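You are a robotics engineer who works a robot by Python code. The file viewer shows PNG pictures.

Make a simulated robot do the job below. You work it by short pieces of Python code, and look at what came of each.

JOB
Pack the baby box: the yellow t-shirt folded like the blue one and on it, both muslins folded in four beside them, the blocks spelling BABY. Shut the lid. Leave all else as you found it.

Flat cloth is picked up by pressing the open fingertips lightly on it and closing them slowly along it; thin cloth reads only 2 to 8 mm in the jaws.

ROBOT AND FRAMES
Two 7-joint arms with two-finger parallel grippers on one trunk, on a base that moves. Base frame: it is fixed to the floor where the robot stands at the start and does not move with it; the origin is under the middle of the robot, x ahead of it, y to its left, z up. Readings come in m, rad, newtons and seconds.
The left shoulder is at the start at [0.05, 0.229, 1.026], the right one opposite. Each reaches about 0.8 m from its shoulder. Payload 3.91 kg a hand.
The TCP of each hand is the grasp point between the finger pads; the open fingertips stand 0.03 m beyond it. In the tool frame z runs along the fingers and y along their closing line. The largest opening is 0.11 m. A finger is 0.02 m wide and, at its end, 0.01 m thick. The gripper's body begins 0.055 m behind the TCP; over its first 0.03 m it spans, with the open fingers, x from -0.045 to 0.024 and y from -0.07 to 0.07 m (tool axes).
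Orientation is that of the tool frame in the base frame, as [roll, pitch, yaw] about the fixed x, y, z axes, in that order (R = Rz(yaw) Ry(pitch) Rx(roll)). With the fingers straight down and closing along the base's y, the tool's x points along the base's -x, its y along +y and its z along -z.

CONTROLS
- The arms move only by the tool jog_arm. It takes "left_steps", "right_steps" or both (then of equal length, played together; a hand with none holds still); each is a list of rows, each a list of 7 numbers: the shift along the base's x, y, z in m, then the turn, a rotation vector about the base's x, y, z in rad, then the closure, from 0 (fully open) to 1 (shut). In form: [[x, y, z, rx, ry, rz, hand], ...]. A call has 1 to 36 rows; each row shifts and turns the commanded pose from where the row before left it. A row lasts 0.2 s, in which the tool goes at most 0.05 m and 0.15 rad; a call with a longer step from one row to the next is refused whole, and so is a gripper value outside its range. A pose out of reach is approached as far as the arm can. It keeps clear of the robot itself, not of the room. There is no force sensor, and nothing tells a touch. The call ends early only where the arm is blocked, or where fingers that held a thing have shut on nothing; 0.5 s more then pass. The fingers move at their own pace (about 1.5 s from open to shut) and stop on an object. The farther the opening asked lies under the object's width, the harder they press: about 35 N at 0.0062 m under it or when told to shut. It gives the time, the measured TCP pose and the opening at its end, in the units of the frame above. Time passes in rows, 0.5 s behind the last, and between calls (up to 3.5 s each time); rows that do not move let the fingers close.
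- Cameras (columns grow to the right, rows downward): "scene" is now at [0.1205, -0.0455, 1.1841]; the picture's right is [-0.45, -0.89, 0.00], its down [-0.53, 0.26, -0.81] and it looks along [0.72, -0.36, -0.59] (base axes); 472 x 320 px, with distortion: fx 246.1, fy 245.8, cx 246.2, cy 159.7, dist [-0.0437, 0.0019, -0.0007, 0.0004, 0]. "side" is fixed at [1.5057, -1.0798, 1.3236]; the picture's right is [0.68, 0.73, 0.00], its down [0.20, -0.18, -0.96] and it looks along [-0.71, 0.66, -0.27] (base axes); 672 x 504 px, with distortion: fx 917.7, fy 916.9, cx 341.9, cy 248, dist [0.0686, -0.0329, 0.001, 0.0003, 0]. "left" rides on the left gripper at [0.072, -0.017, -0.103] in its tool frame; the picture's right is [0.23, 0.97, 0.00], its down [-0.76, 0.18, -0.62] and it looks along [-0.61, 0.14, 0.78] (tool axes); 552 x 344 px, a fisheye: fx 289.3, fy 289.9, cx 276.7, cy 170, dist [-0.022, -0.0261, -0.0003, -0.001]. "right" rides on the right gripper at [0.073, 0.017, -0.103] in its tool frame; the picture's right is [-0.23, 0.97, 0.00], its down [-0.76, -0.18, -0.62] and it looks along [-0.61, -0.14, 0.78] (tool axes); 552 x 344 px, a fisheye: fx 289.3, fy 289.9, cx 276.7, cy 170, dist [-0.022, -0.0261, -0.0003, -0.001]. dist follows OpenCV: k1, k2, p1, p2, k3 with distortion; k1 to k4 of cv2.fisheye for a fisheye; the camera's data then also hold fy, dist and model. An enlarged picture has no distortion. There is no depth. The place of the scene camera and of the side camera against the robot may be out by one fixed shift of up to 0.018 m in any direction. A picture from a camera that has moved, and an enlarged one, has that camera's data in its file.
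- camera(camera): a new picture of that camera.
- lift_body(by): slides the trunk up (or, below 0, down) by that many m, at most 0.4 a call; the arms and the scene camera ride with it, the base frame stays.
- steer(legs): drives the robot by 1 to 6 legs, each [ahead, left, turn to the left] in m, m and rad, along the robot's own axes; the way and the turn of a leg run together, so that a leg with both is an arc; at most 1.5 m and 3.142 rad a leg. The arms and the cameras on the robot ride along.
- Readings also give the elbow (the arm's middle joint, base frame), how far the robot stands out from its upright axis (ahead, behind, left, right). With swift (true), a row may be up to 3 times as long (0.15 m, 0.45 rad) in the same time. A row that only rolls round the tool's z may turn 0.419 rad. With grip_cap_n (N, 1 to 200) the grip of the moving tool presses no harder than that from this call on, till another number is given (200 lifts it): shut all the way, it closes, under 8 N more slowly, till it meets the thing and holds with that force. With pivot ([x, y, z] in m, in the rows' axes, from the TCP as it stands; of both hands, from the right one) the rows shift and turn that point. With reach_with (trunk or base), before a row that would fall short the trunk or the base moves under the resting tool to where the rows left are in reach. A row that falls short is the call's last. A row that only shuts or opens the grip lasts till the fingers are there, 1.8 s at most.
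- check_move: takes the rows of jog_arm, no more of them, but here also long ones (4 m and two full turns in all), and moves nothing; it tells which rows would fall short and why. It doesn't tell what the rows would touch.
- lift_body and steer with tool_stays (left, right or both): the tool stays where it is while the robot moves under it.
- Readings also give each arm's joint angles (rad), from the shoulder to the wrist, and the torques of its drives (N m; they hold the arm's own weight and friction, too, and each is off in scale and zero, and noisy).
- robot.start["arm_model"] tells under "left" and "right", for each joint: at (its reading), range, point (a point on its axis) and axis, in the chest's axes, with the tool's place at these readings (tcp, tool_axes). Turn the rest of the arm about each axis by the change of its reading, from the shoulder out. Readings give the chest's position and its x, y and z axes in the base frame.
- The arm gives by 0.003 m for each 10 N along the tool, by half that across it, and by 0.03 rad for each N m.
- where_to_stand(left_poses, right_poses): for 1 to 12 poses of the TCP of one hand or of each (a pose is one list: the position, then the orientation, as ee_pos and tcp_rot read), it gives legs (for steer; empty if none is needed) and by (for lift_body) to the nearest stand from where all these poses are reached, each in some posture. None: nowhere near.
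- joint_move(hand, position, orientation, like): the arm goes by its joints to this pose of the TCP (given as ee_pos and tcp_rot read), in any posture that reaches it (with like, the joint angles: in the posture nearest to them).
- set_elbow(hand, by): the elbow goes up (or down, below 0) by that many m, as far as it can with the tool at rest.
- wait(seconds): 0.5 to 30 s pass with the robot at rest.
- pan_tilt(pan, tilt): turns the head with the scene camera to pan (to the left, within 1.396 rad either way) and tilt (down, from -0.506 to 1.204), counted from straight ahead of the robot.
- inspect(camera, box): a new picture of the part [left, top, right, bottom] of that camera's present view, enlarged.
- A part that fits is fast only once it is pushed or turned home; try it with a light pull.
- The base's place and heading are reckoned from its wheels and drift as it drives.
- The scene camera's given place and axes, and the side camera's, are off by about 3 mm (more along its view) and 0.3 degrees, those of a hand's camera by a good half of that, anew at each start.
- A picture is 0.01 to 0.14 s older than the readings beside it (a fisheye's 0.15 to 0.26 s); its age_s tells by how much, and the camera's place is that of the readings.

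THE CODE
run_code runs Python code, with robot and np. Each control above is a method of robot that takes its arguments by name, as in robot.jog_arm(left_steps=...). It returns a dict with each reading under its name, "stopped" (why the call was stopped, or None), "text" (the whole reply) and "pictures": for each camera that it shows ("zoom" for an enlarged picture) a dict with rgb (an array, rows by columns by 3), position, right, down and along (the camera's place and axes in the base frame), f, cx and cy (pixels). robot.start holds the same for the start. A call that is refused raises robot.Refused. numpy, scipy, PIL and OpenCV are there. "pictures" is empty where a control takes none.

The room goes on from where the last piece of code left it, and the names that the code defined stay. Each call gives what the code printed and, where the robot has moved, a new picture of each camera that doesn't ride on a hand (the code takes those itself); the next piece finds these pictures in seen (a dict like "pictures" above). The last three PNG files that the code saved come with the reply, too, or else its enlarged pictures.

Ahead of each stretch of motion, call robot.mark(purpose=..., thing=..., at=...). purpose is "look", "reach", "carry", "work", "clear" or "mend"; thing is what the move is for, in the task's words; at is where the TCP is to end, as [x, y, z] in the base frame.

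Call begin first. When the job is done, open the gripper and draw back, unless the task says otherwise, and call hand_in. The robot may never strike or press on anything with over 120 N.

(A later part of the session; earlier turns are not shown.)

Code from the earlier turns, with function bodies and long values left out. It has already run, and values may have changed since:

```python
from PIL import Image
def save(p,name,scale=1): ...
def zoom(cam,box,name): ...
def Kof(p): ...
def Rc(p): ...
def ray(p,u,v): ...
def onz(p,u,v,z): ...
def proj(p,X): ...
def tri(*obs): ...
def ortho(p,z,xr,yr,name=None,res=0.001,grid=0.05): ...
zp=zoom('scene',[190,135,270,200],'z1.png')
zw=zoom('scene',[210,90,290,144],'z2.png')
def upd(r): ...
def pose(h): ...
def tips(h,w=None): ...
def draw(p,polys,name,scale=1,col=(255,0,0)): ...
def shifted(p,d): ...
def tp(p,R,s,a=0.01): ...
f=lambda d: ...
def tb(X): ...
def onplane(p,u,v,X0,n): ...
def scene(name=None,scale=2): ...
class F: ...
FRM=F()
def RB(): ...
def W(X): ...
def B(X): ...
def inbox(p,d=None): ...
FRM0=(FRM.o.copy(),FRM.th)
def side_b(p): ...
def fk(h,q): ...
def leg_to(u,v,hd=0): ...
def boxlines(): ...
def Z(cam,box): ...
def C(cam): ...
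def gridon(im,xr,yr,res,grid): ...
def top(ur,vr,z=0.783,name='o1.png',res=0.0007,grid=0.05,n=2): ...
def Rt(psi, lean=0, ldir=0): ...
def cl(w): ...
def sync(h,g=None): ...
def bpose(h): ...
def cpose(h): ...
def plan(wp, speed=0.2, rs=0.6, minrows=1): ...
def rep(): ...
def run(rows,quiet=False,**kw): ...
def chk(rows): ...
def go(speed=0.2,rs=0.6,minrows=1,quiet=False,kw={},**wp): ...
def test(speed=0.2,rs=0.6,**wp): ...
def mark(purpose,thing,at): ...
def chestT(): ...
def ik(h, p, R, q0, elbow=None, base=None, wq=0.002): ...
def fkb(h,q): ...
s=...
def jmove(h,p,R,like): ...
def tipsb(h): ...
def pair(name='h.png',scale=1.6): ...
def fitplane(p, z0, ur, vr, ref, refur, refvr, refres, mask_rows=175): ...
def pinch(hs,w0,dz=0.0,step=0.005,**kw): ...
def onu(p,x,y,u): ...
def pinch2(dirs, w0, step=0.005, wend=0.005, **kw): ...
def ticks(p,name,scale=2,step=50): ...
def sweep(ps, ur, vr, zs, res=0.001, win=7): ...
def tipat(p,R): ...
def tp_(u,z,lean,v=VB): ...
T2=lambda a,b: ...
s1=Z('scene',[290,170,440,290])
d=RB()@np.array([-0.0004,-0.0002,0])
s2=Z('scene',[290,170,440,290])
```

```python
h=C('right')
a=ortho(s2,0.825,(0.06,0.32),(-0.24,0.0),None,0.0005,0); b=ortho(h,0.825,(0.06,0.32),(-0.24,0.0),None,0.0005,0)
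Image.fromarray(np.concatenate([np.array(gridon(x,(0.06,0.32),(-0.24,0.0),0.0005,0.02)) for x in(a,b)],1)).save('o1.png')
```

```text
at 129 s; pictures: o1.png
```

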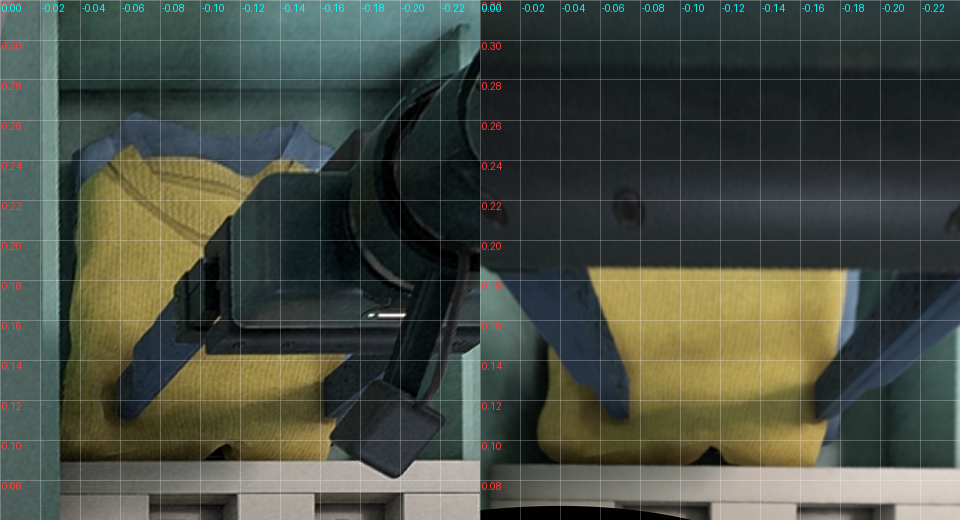

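```python
p,_=cpose('right')
go(right=[(p+[0.016,-0.018,0.0005],)],speed=0.022,quiet=True)
mark('clear','yellow t-shirt',(0.10,0.02,1.0))
p,_=cpose('right')
go(right=[(p+[0,0,0.04],),((0.125,-0.11,0.96),None,cl(0.06)),((0.06,-0.02,1.0),Rt(200),cl(0.04))],speed=0.15)
save(C('right'),'h.png',2); save(Z('scene',[290,170,440,290]),'z1.png',2); save(Z('side',[300,340,380,430]),'z2.png')
```

```text
left at [0.2398 0.4306 0.9602] err mm [-0.2  0.6  0.2] rot 0.006 w 0.11 elbow [-0.003  0.617  1.194] q [ 1.52  0.95 -1.68  1.62  1.6  -1.38 -0.82] tq [10.48, 0.12, 6.84, -1.34, -0.06, 0.06, -0.2]
right at [ 0.0596 -0.0201  1.0014] err mm [-0.4 -0.1  1.4] rot 0.004 w 0.0404 elbow [ 0.005 -0.313  1.162] q [ 1.34  0.9  -1.39  2.37  1.47 -1.68  1.1 ] tq [10.4, 1.25, 4.41, 1.57, 0.14, -0.1, 0.07]
at 133 s; pictures: scene, side, h.png, z1.png, z2.png
```

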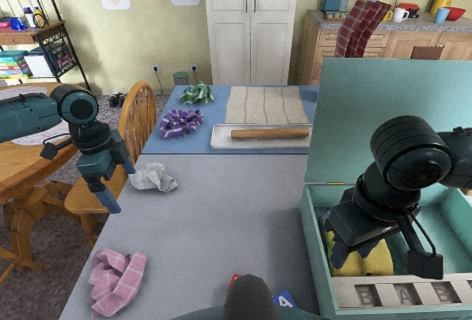

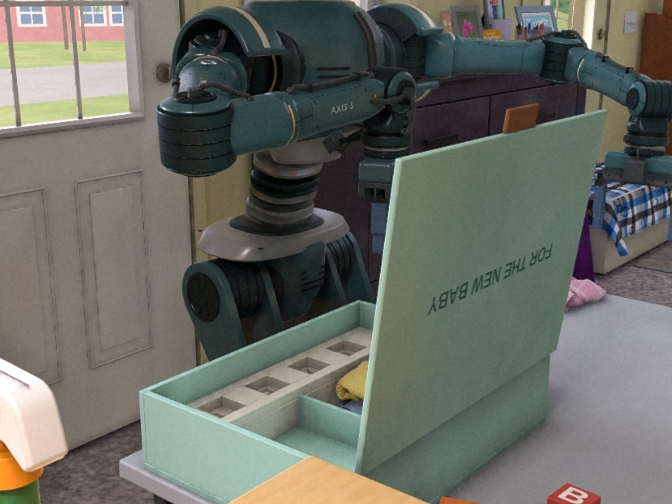

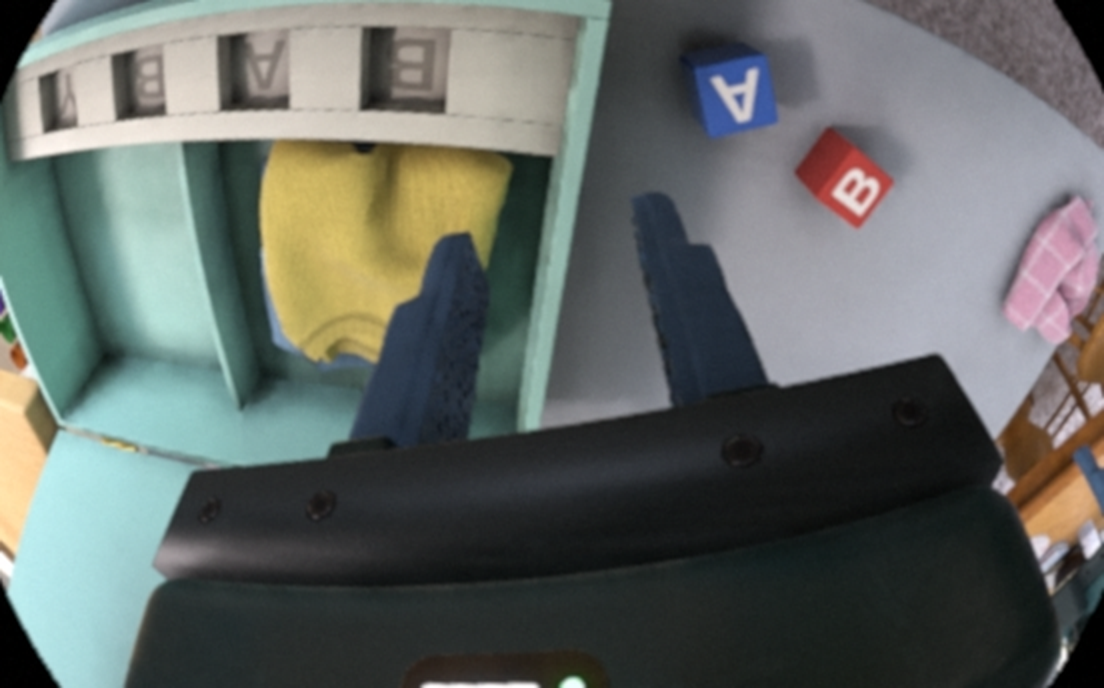

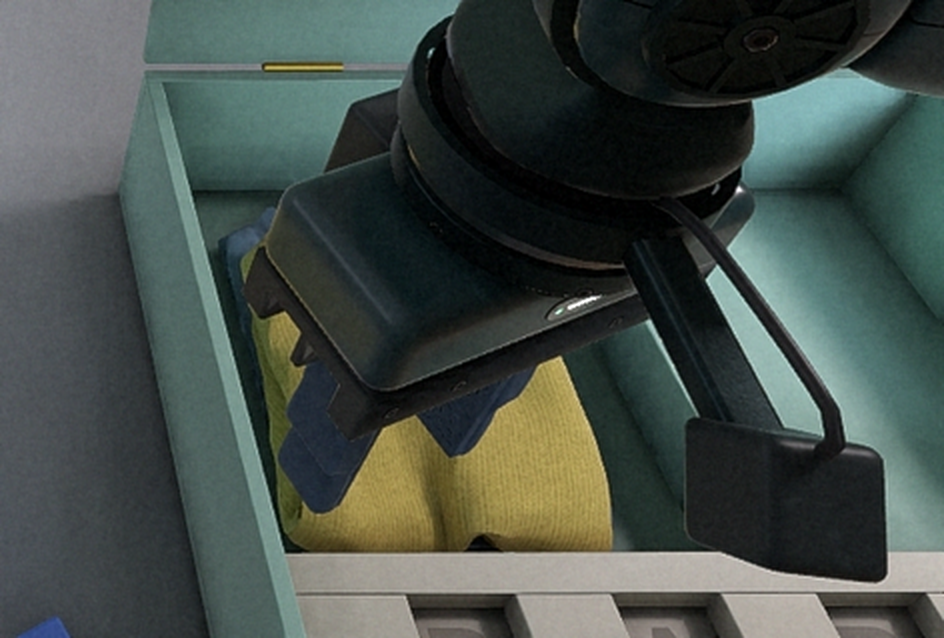

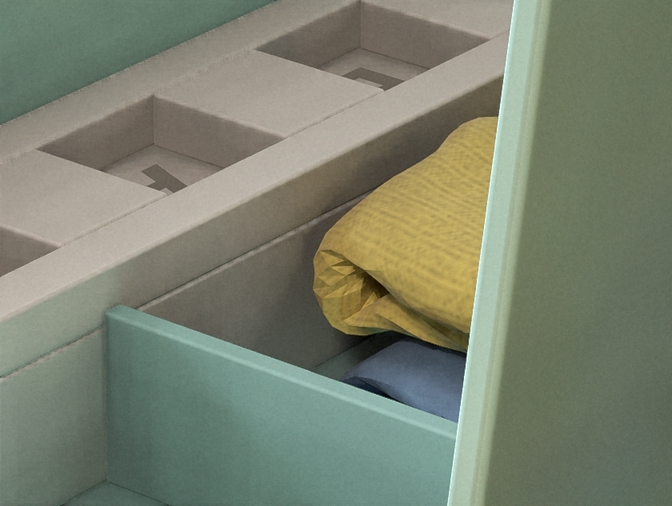

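```python
pk=Z('scene',[78,238,160,320]); save(pk,'z1.png',3)
wh=Z('scene',[120,150,190,200]); save(wh,'z2.png',2.4)
whl=Z('left',[360,10,500,150]); save(whl,'z3.png',1.8)
```

```text
at 133 s; pictures: z1.png, z2.png, z3.png
```

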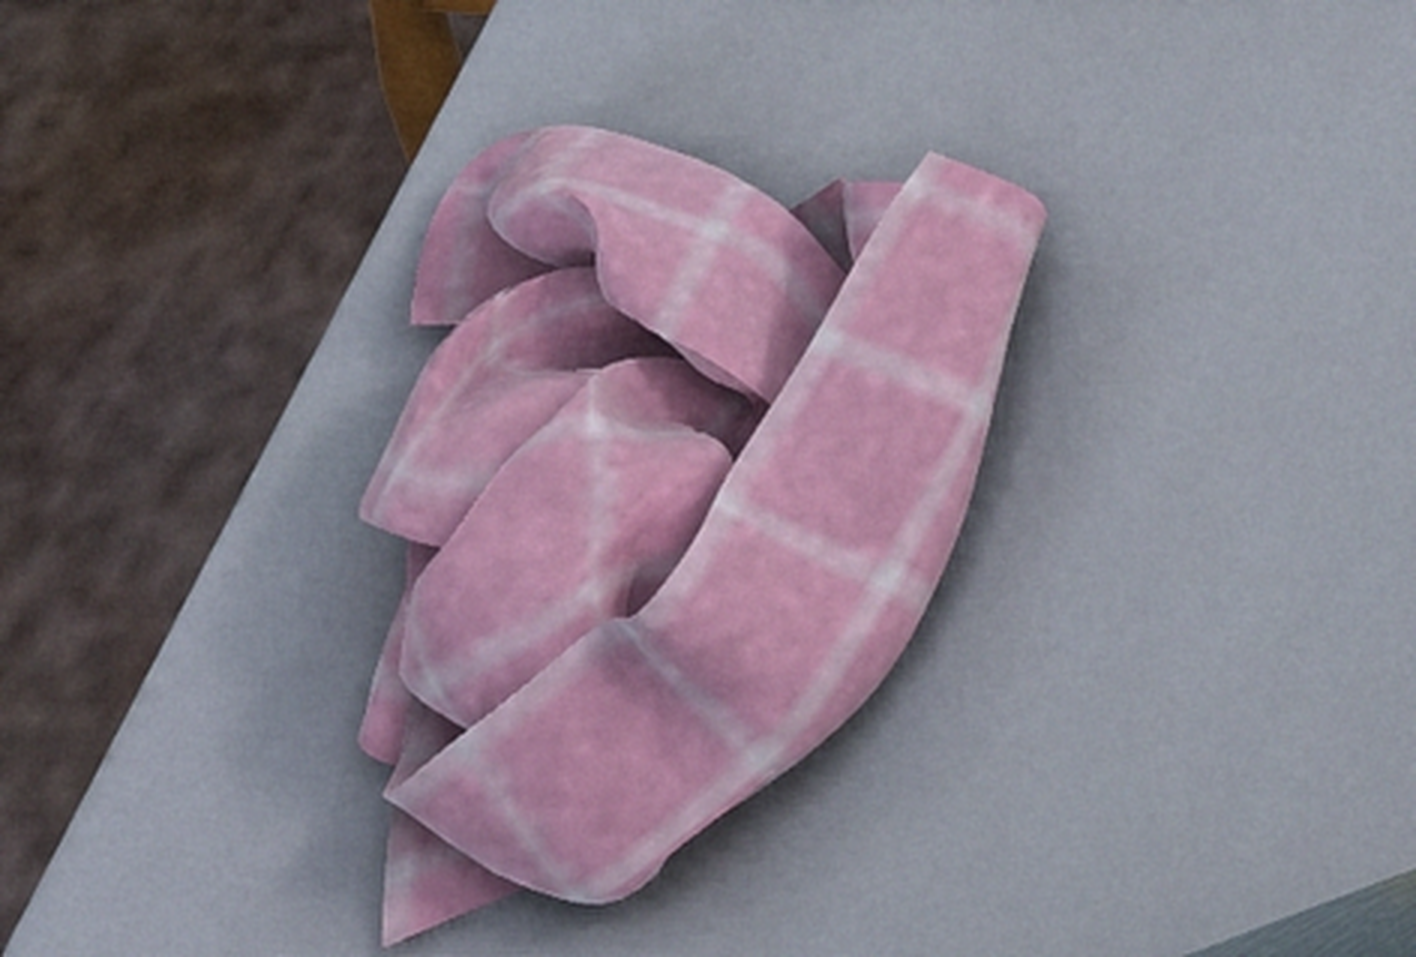

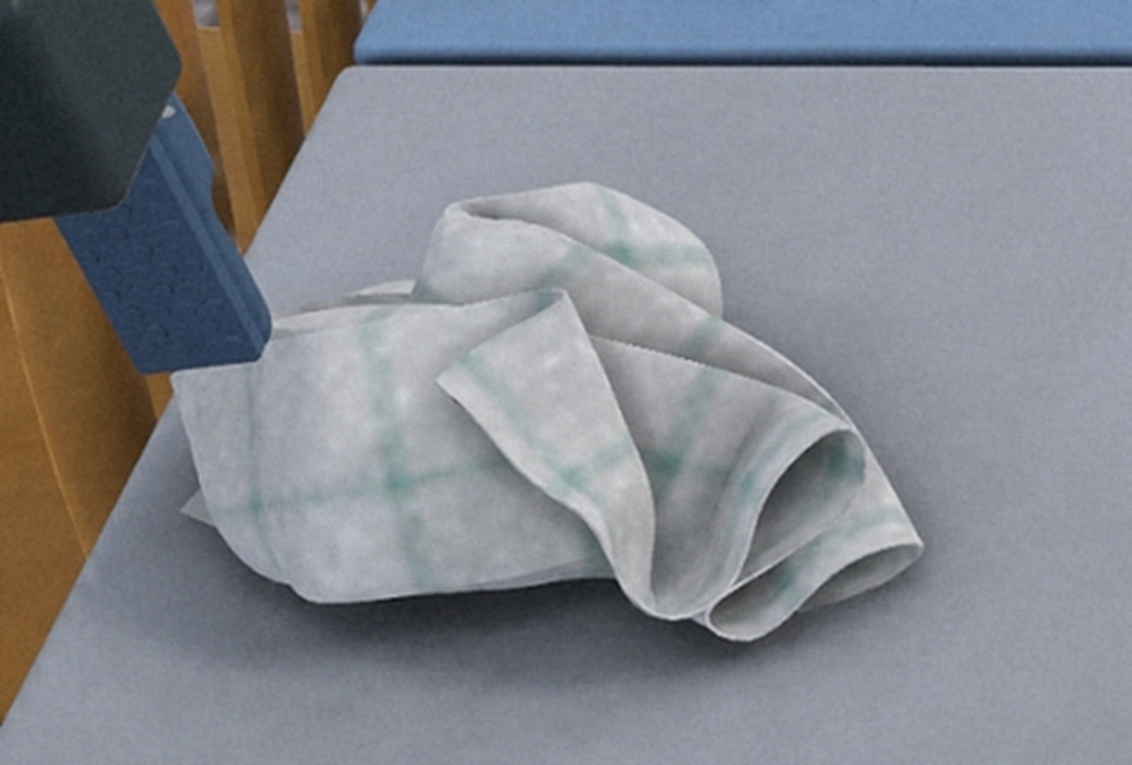

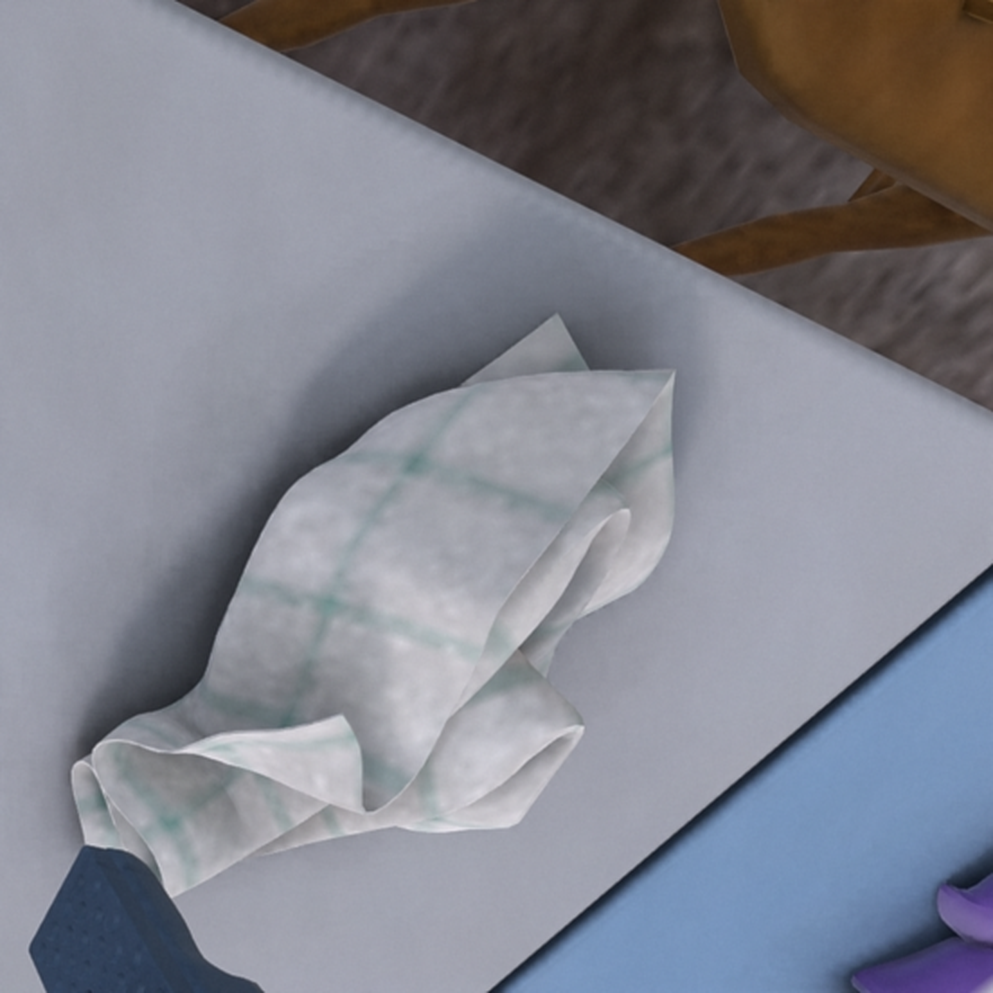

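```python
def oldb(p):
    o,t=FRM.o.copy(),FRM.th; FRM.o,FRM.th=FRM0[0].copy(),FRM0[1]
    q=inbox(p,s.x if False else np.array([-0.01628,-0.00152,-0.00277])); FRM.o,FRM.th=o,t; return q
zpb=oldb(zp); zwb=oldb(zw)
print('A',tri((pk,385/3,797/3),(zpb,122,222)))
print('B',tri((pk,385/3,945/3),(zpb,117,270)))
print('kink',tri((pk,620/3,620/3),(zpb,222,166)))
print('x1',tri((pk,762/3,752/3),(zpb,248,228)),'x2',tri((pk,893/3,578/3),(zpb,292,196)))
print('far end',tri((pk,932/3,153/3),(zpb,297,87)))
print('white top corner',tri((wh,437/2.4,378/2.4),(whl,345/1.8,715/1.8)),'next',tri((wh,560/2.4,290/2.4),(whl,365/1.8,810/1.8)))
print('white left',tri((wh,172/2.4,375/2.4),(whl,675/1.8,370/1.8)),'table',tri((wh,180/2.4,512/2.4),(whl,557/1.8,313/1.8)))
save(zpb,'z1.png',2)
```

```text
A (array([0.0377, 0.479 , 0.7901]), [0.0019, 0.0019])
B (array([0.0179, 0.476 , 0.7748]), [0.0022, 0.0022])
kink (array([0.0577, 0.431 , 0.8195]), [0.0006, 0.0006])
x1 (array([0.046 , 0.413 , 0.7893]), [0.0034, 0.0034]) x2 (array([0.0767, 0.3977, 0.7897]), [0.0023, 0.0023])
far end (array([0.1579, 0.4127, 0.8051]), [0.0022, 0.0022])
white top corner (array([0.3849, 0.4476, 0.839 ]), [0.001, 0.001]) next (array([0.4064, 0.4293, 0.8412]), [0.0, 0.0])
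white left (array([0.42  , 0.5233, 0.8046]), [0.0007, 0.0007]) table (array([0.4067, 0.5251, 0.7776]), [0.0011, 0.0011])
at 133 s; pictures: z1.png
```

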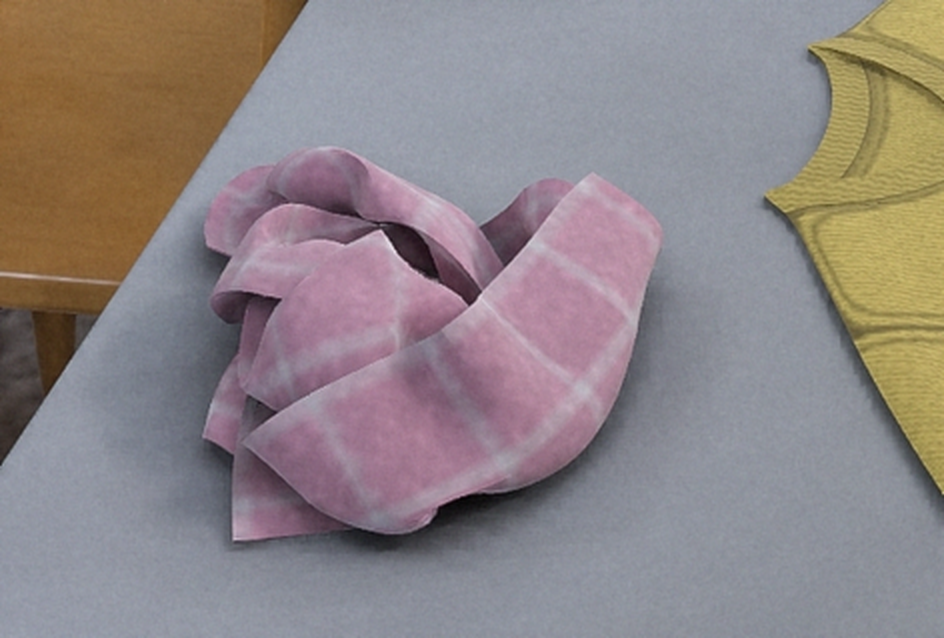

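```python
mark('reach','pink muslin',(0.04,0.465,0.83))
wp=dict(left=[((0.13,0.48,0.94),Rt(105),cl(0.06)),((0.04,0.485,0.905),Rt(112),cl(0.03))])
if 'every row' in test(**wp):
    go(speed=0.18,**wp); hl=Z('left',[170,0,400,220]); save(hl,'h.png',2); save(Z('scene',[305,200,415,285]),'z1.png',2)
```

```text
6 rows: every row is in reach
left at [0.0388 0.486  0.9062] err mm [-1.2  1.   1.2] rot 0.007 w 0.0298 elbow [-0.166  0.684  1.194] q [ 1.33  1.52 -1.77  2.31  1.25 -1.26 -0.35] tq [3.31, 1.06, 5.16, -0.49, -0.09, -0.04, -0.21]
right at [ 0.0599 -0.0204  1.0015] err mm [-0.1 -0.4  1.5] rot 0.004 w 0.0404 elbow [ 0.004 -0.314  1.162] q [ 1.34  0.9  -1.38  2.37  1.48 -1.68  1.1 ] tq [10.02, 1.06, 4.42, 1.8, -0.03, -0.15, 0.09]
at 134 s; pictures: scene, side, h.png, z1.png
```

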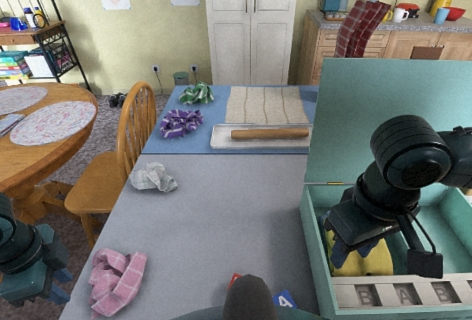

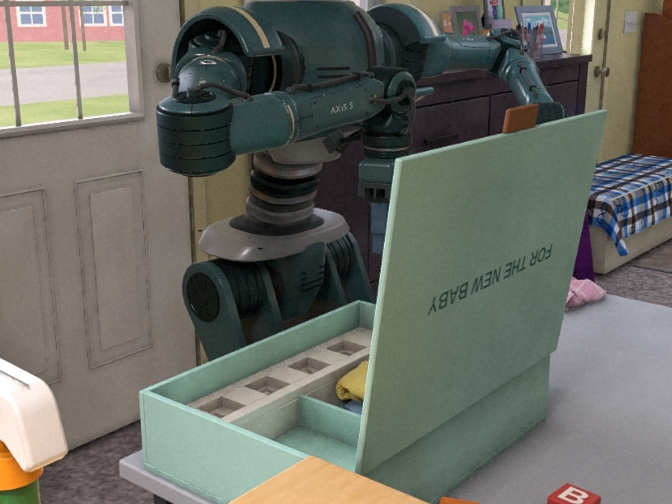

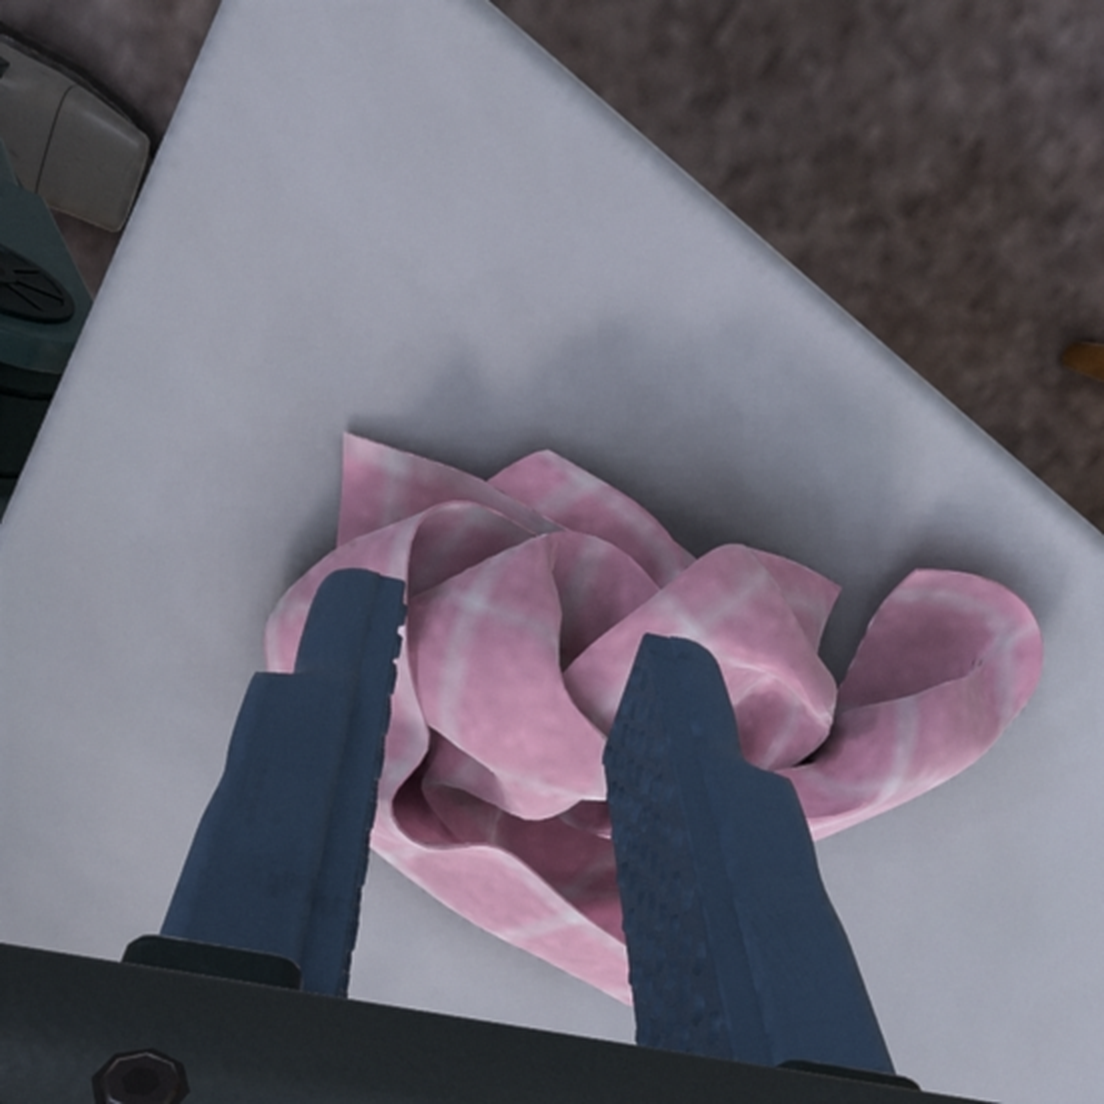

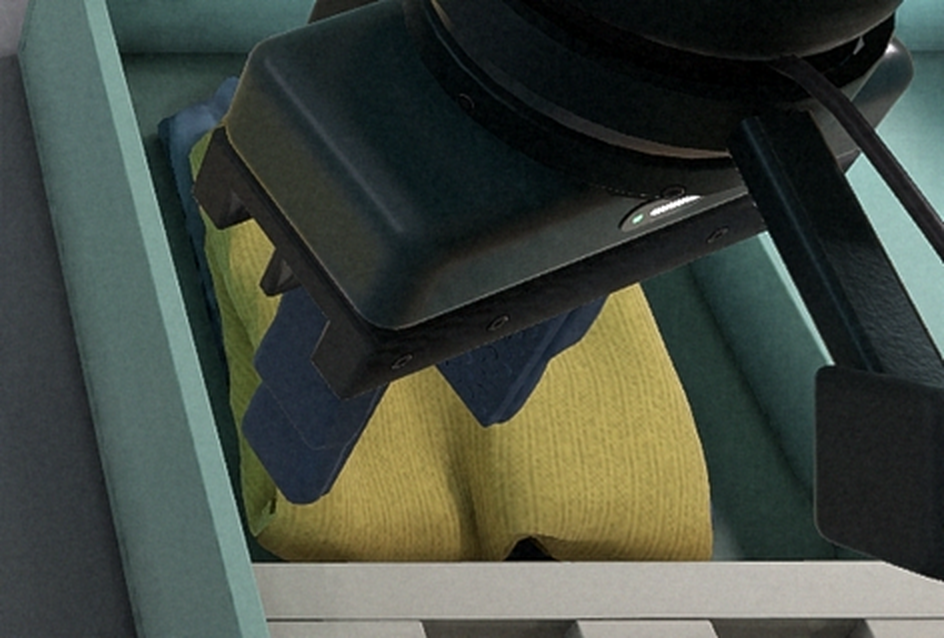

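```python
T3=lambda a,b:tri((pk,a[0]/3,a[1]/3),(hl,b[0]/2,b[1]/2))
print('B',T3((385,945),(345,432)),'A',T3((385,797),(425,510)))
print('C',T3((412,323),(917,570)),'D',T3((362,750),(548,450)),'E',T3((360,517),(735,545)))
print('loop',T3((490,215),(975,668)),'kink',T3((620,620),(428,735)))
a=ortho(hl,0.782,(-0.02,0.2),(0.37,0.56),None,0.0004,0); b=ortho(pk,0.782,(-0.02,0.2),(0.37,0.56),None,0.0004,0)
Image.fromarray(np.concatenate([np.array(gridon(x,(-0.02,0.2),(0.37,0.56),0.0004,0.02)) for x in(a,b)],1)).save('o1.png')
save(Z('left',[330,80,420,170]),'z1.png',1.6)
```

```text
B (array([0.0138, 0.47  , 0.7816]), [0.0018, 0.0018]) A (array([0.0327, 0.4717, 0.7987]), [0.0018, 0.0018])
C (array([0.1265, 0.5164, 0.7874]), [0.0013, 0.0013]) D (array([0.0478, 0.4905, 0.7809]), [0.0002, 0.0002]) E (array([0.0843, 0.501 , 0.7989]), [0.0005, 0.0005])
loop (array([0.1498, 0.5085, 0.7922]), [0.0003, 0.0003]) kink (array([0.0581, 0.4351, 0.81  ]), [0.0026, 0.0026])
at 134 s; pictures: o1.png, z1.png
```

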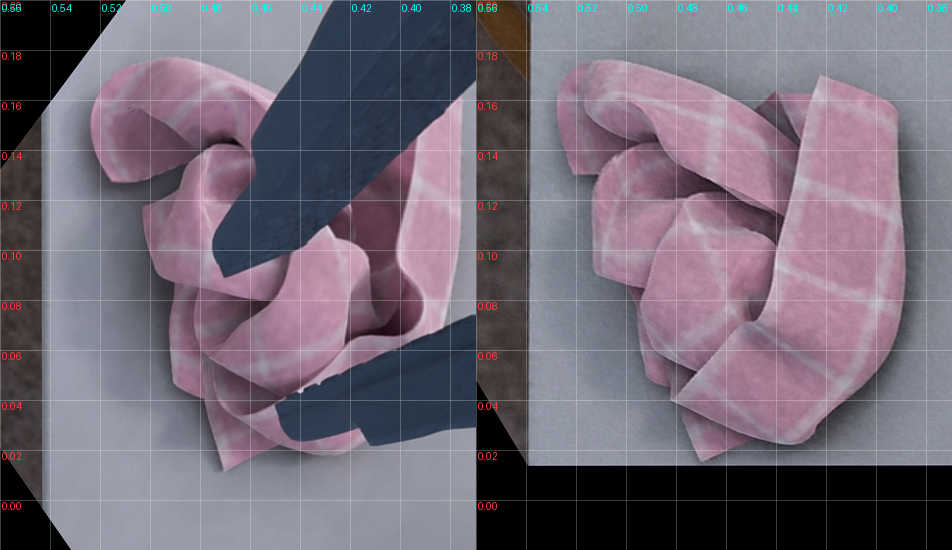

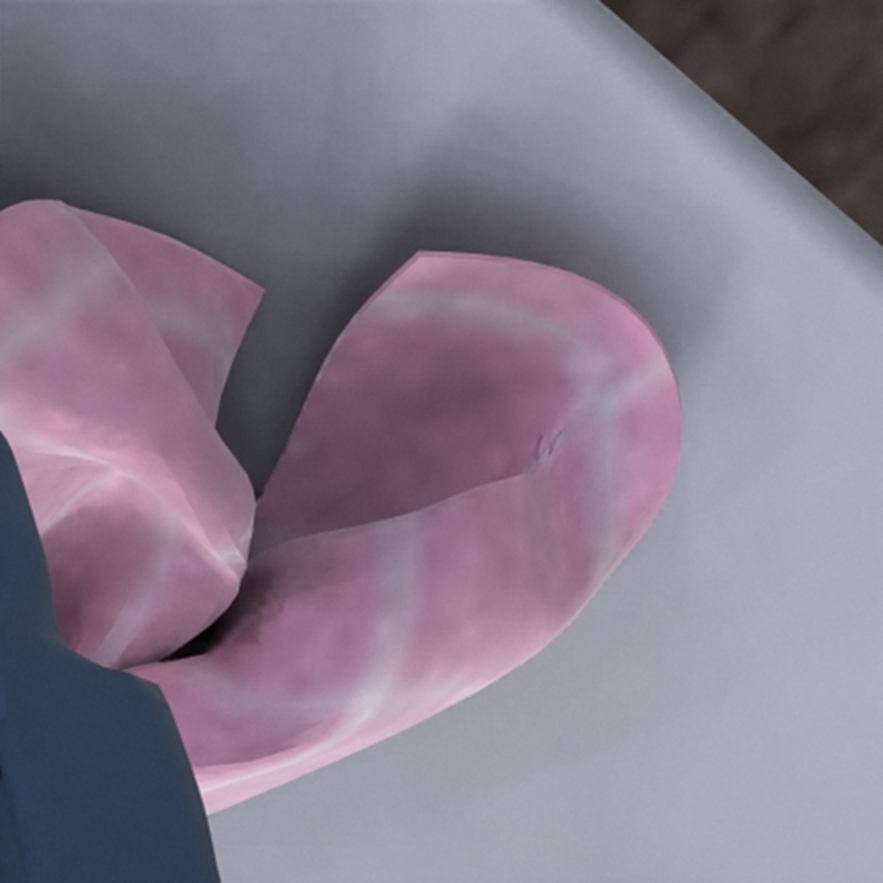

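```python
mark('reach','pink muslin',(0.137,0.516,0.809))
wp=dict(left=[((0.115,0.512,0.885),Rt(165),cl(0.025)),((0.137,0.517,0.845),Rt(180))])
if 'every row' in test(**wp):
    go(speed=[0.15,0.1],rs=0.7,**wp); hl2=Z('left',[190,20,370,200]); ticks(hl2,'h.png',2)
    draw(hl2,[[[0.137+a,0.517+s*(0.0125+b),0.782] for a,b in[(-.01,0),(.01,0),(.01,.01),(-.01,.01),(-.01,0)]] for s in(-1,1)],'h.png',2)
```

```text
10 rows: every row is in reach
left at [0.1374 0.5178 0.8451] err mm [0.4 0.8 0.1] rot 0.006 w 0.0238 elbow [-0.088  0.664  1.17 ] q [ 1.29  1.25 -1.8   1.83  1.34 -1.12  0.65] tq [6.86, 2.59, 6.48, -0.46, -0.01, -0.09, -0.18]
right at [ 0.06   -0.0203  1.0014] err mm [-0.  -0.3  1.4] rot 0.004 w 0.0404 elbow [ 0.005 -0.314  1.162] q [ 1.34  0.9  -1.38  2.37  1.47 -1.68  1.1 ] tq [9.6, 1.36, 4.01, 0.98, 0.05, -0.08, 0.09]
at 137 s; pictures: scene, side, h.png
```

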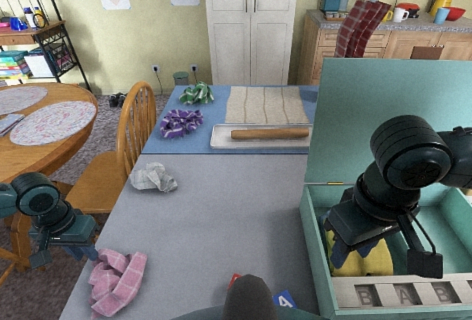

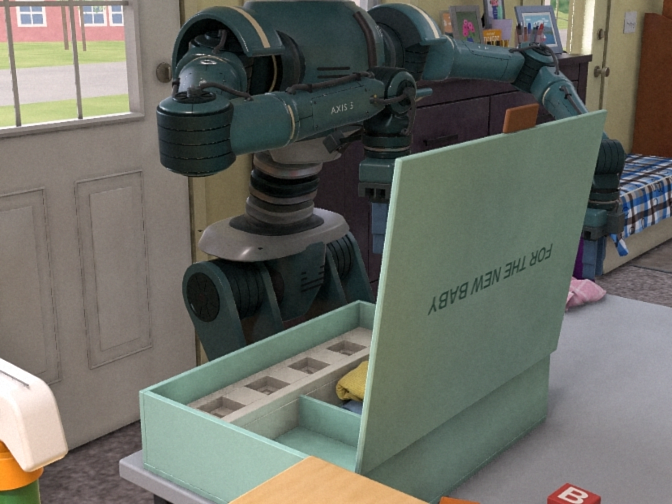

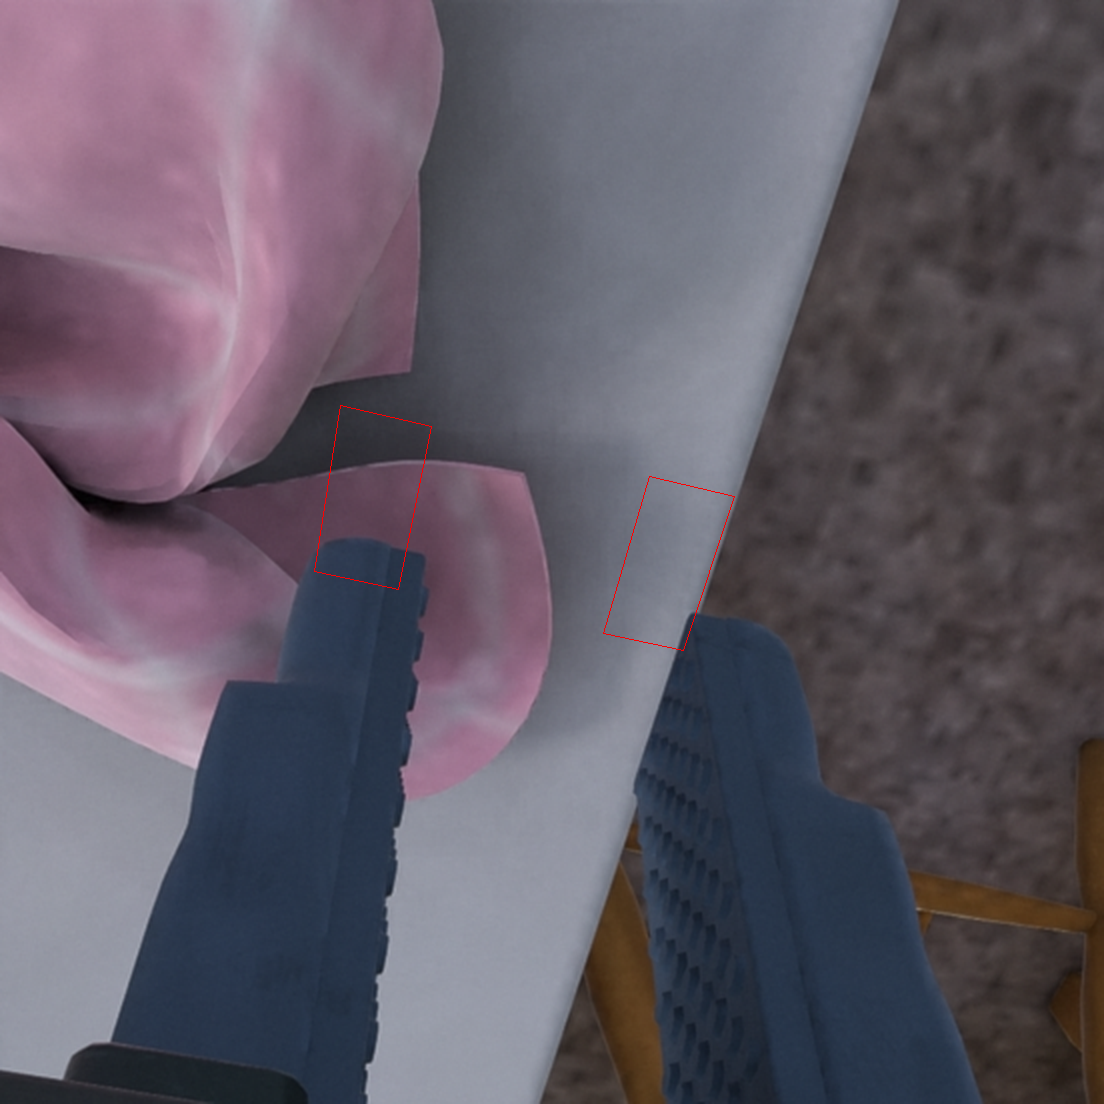

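```python
go(left=[((0.141,0.514,0.825),),((0.141,0.514,0.8095),)],speed=0.04)
pinch2({'left':(0,-0.5,0)},0.024,step=0.004,wend=0.002)
a=Z('left',[190,20,370,200])
mark('carry','pink muslin',(0.17,0.36,1.2))
go(left=[((0.141,0.505,0.85),),((0.14,0.48,0.92),Rt(172))],speed=0.1)
b=Z('left',[150,0,400,220]); save({'rgb':np.concatenate([a['rgb'],b['rgb']],1)},'h.png',1.3)
```

```text
left at [0.141  0.515  0.8125] err mm [0. 1. 3.] rot 0.003 w 0.0237 elbow [-0.076  0.656  1.156] q [ 1.22  1.19 -1.81  1.75  1.31 -1.05  0.65] tq [4.86, 1.84, 4.55, -0.54, -0.02, 0.08, -0.18]
right at [ 0.0598 -0.0205  1.0016] err mm [-0.2 -0.5  1.6] rot 0.003 w 0.0404 elbow [ 0.005 -0.314  1.162] q [ 1.34  0.9  -1.39  2.37  1.47 -1.68  1.1 ] tq [9.27, 1.4, 3.89, 1.35, -0.02, -0.02, 0.1]
left at [0.1414 0.51   0.8124] err mm [0.4 1.5 2.9] rot 0.004 w 0.0016 elbow [-0.074  0.655  1.155] q [ 1.22  1.18 -1.81  1.76  1.3  -1.05  0.67] tq [5.95, 1.57, 4.9, -0.12, 0.01, 0.17, -0.18]
right at [ 0.0598 -0.0204  1.0014] err mm [-0.2 -0.4  1.4] rot 0.003 w 0.0404 elbow [ 0.004 -0.313  1.162] q [ 1.34  0.9  -1.39  2.37  1.47 -1.68  1.1 ] tq [10.05, 1.08, 4.11, 1.59, 0.05, -0.09, 0.07]
left at [0.1399 0.4811 0.921 ] err mm [-0.1  1.1  1. ] rot 0.005 w 0.0016 elbow [-0.087  0.664  1.188] q [ 1.44  1.25 -1.74  1.98  1.41 -1.32  0.61] tq [6.62, 0.79, 6.69, -0.77, 0.02, -0.05, -0.17]
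right at [ 0.06   -0.0203  1.0014] err mm [-0.  -0.3  1.4] rot 0.004 w 0.0404 elbow [ 0.005 -0.314  1.162] q [ 1.34  0.9  -1.38  2.37  1.48 -1.68  1.1 ] tq [9.87, 1.46, 4.12, 1.72, 0.08, -0.06, 0.09]
at 141 s; pictures: scene, side, h.png
```

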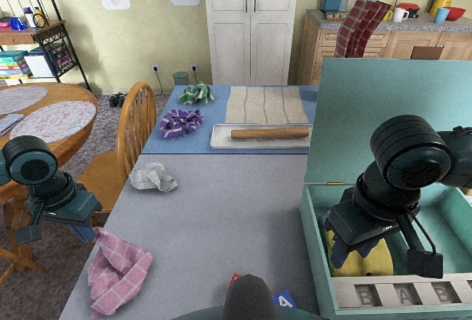

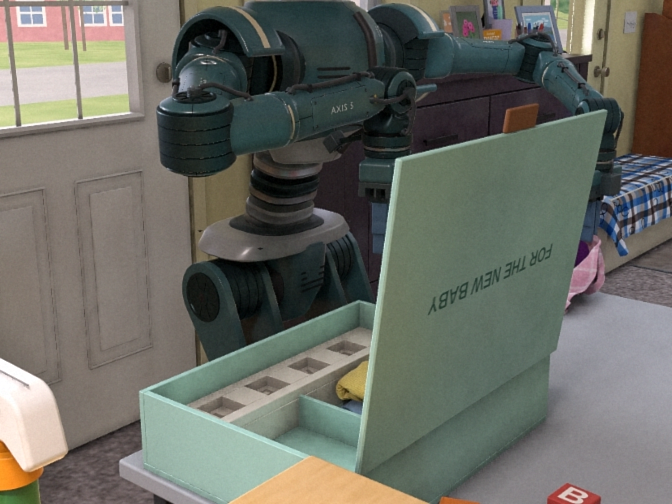

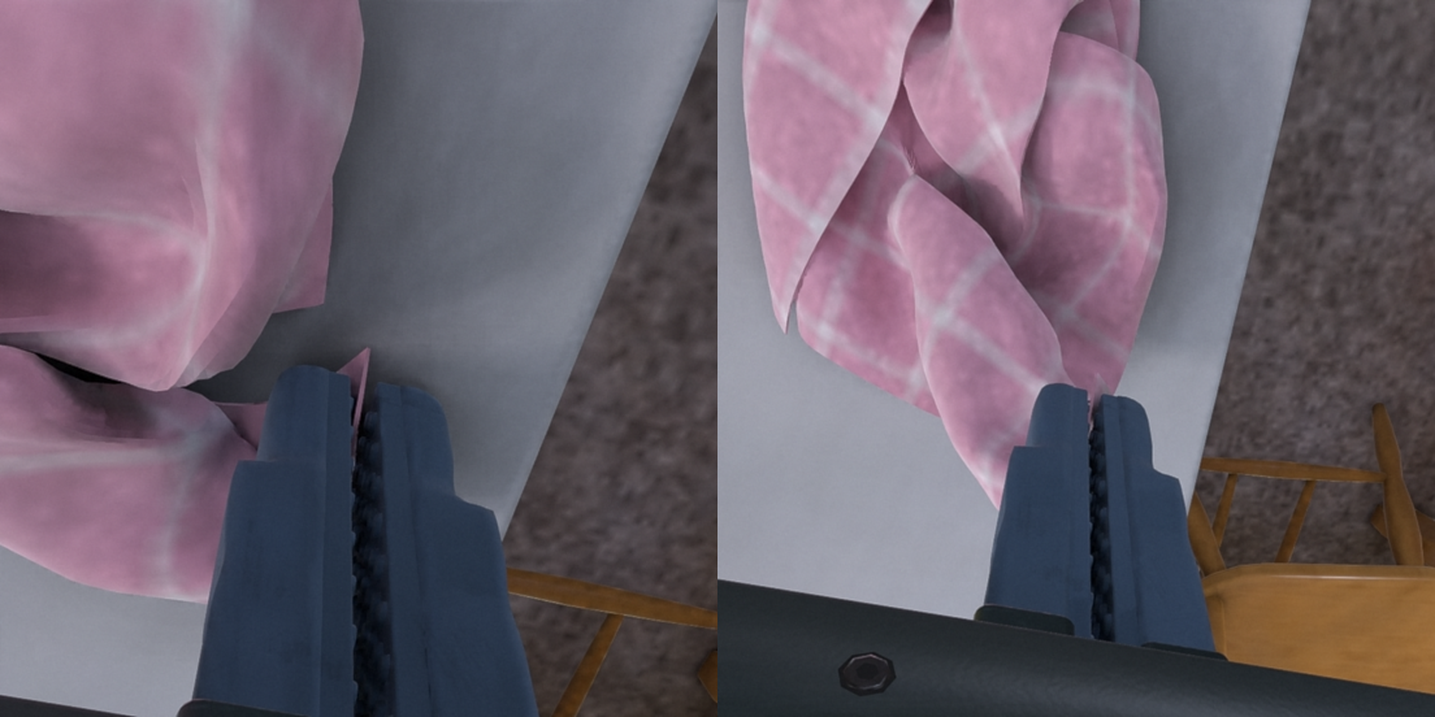

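```python
mark('carry','pink muslin',(0.21,0.30,1.245))
wp=dict(left=[((0.15,0.44,1.05),Rt(150)),((0.18,0.37,1.18),Rt(115)),((0.21,0.30,1.245),Rt(90))])
if 'every row' in test(**wp):
    go(speed=0.16,**wp); robot.wait(seconds=0.5); s1=Z('scene',[70,30,290,290]); save(s1,'z1.png',2.2); save(Z('left',[150,0,400,220]),'h.png',1.6); save(Z('side',[520,60,672,360]),'z2.png',1.6)
```

```text
13 rows: every row is in reach
left at [0.2098 0.301  1.2453] err mm [-0.2  1.   0.3] rot 0.003 w 0.0016 elbow [0.032 0.527 1.35 ] q [ 2.13  0.57 -1.65  1.49  2.03 -1.83 -0.61] tq [10.13, -0.95, 6.42, -3.3, -0.25, 0.08, -0.22]
right at [ 0.0601 -0.0202  1.0014] err mm [ 0.1 -0.2  1.4] rot 0.003 w 0.0404 elbow [ 0.004 -0.314  1.166] q [ 1.35  0.91 -1.4   2.37  1.48 -1.66  1.1 ] tq [9.69, 1.9, 4.04, 1.43, -0.03, -0.01, 0.0]
at 145 s; pictures: scene, side, z1.png, h.png, z2.png
```

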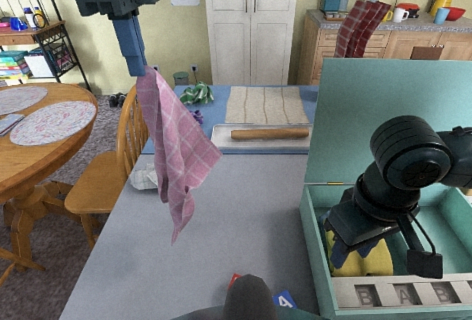

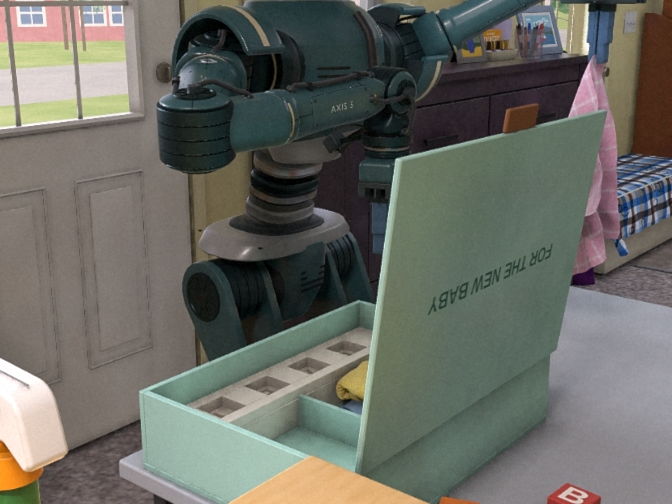

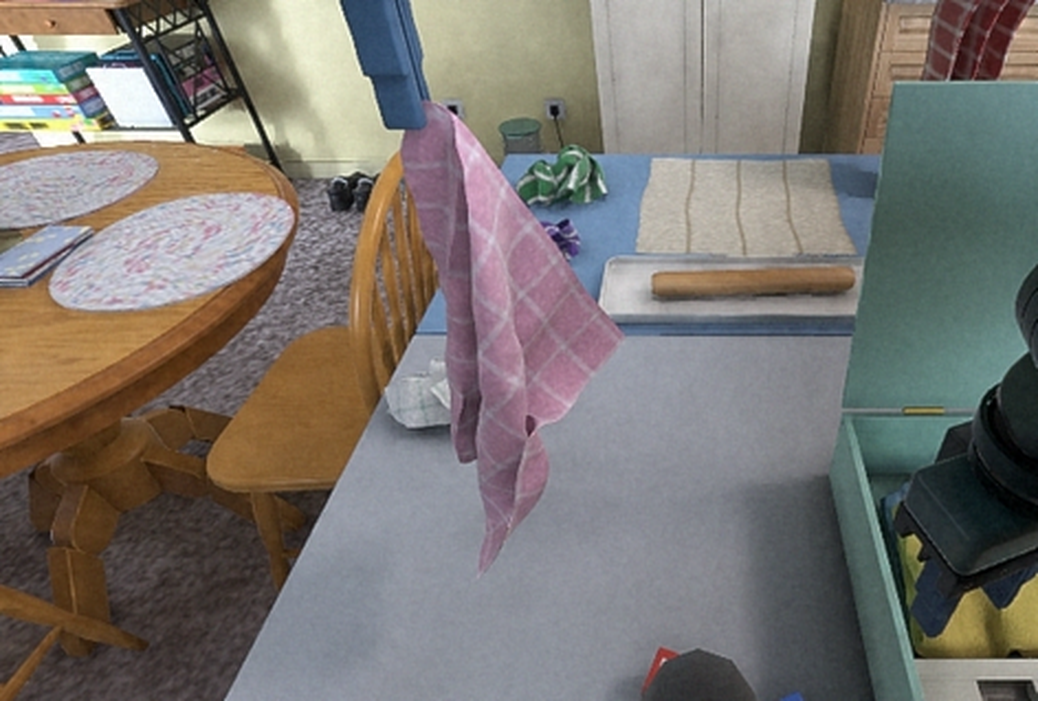

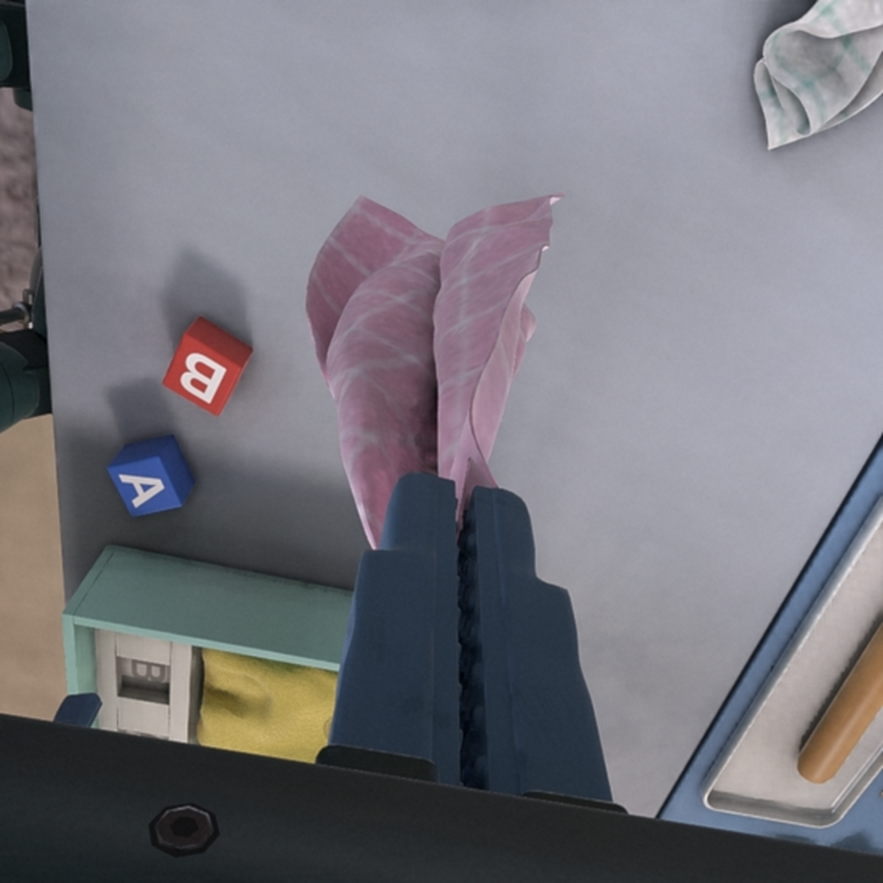

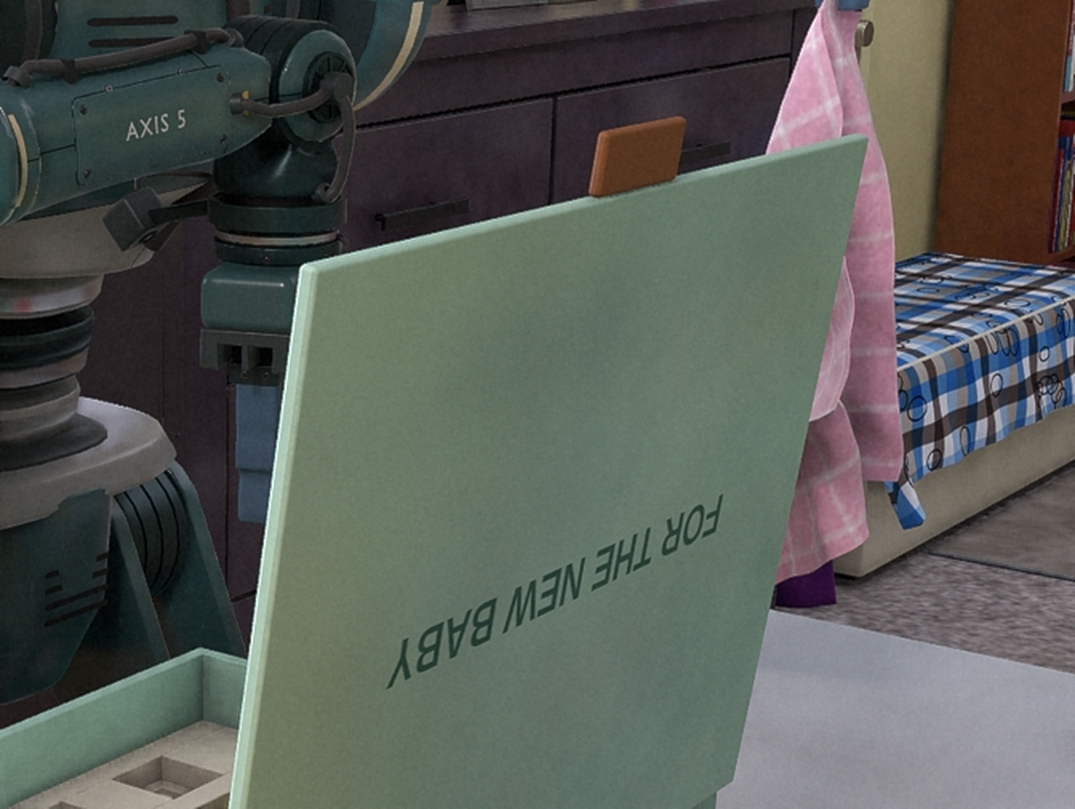

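```python
hl3=Z('left',[150,0,400,220])
top_=bpose('left')[0]+[0,0.01,-0.02]
for nm,a,b in[('bottom',(478,577),(362,197)),('other',(474,461),(563,196))]:
    X,e=tri((s1,a[0]/2.2,a[1]/2.2),(hl3,b[0]/1.6,b[1]/1.6)); print(nm,X,e,np.linalg.norm(X-top_))
o,d=ray(s1,624/2.2,337/2.2)
for t in np.arange(0.42,0.62,0.02): X=o+d*t; print(X.round(3),round(np.linalg.norm(X-top_),3),(proj(hl3,X)[0]*1.6).round())
s2=Z('scene',[150,90,240,200]); save(s2,'z1.png',2.5)
```

```text
bottom [0.1517 0.3102 0.8664] [0.0204, 0.0204] 0.3635654018994153
other [0.2507 0.3358 0.8926] [0.0179, 0.0179] 0.3361299831766012
[0.186 0.194 1.084] 0.185 [325. 592.]
[0.201 0.196 1.071] 0.193 [367. 578.]
[0.216 0.198 1.058] 0.202 [407. 564.]
[0.231 0.2   1.045] 0.213 [444. 551.]
[0.247 0.202 1.032] 0.225 [478. 539.]
[0.262 0.204 1.019] 0.238 [511. 528.]
[0.277 0.207 1.007] 0.252 [542. 518.]
[0.292 0.209 0.994] 0.266 [570. 508.]
[0.307 0.211 0.981] 0.282 [598. 498.]
[0.323 0.213 0.968] 0.297 [624. 489.]
at 149 s; pictures: z1.png
```

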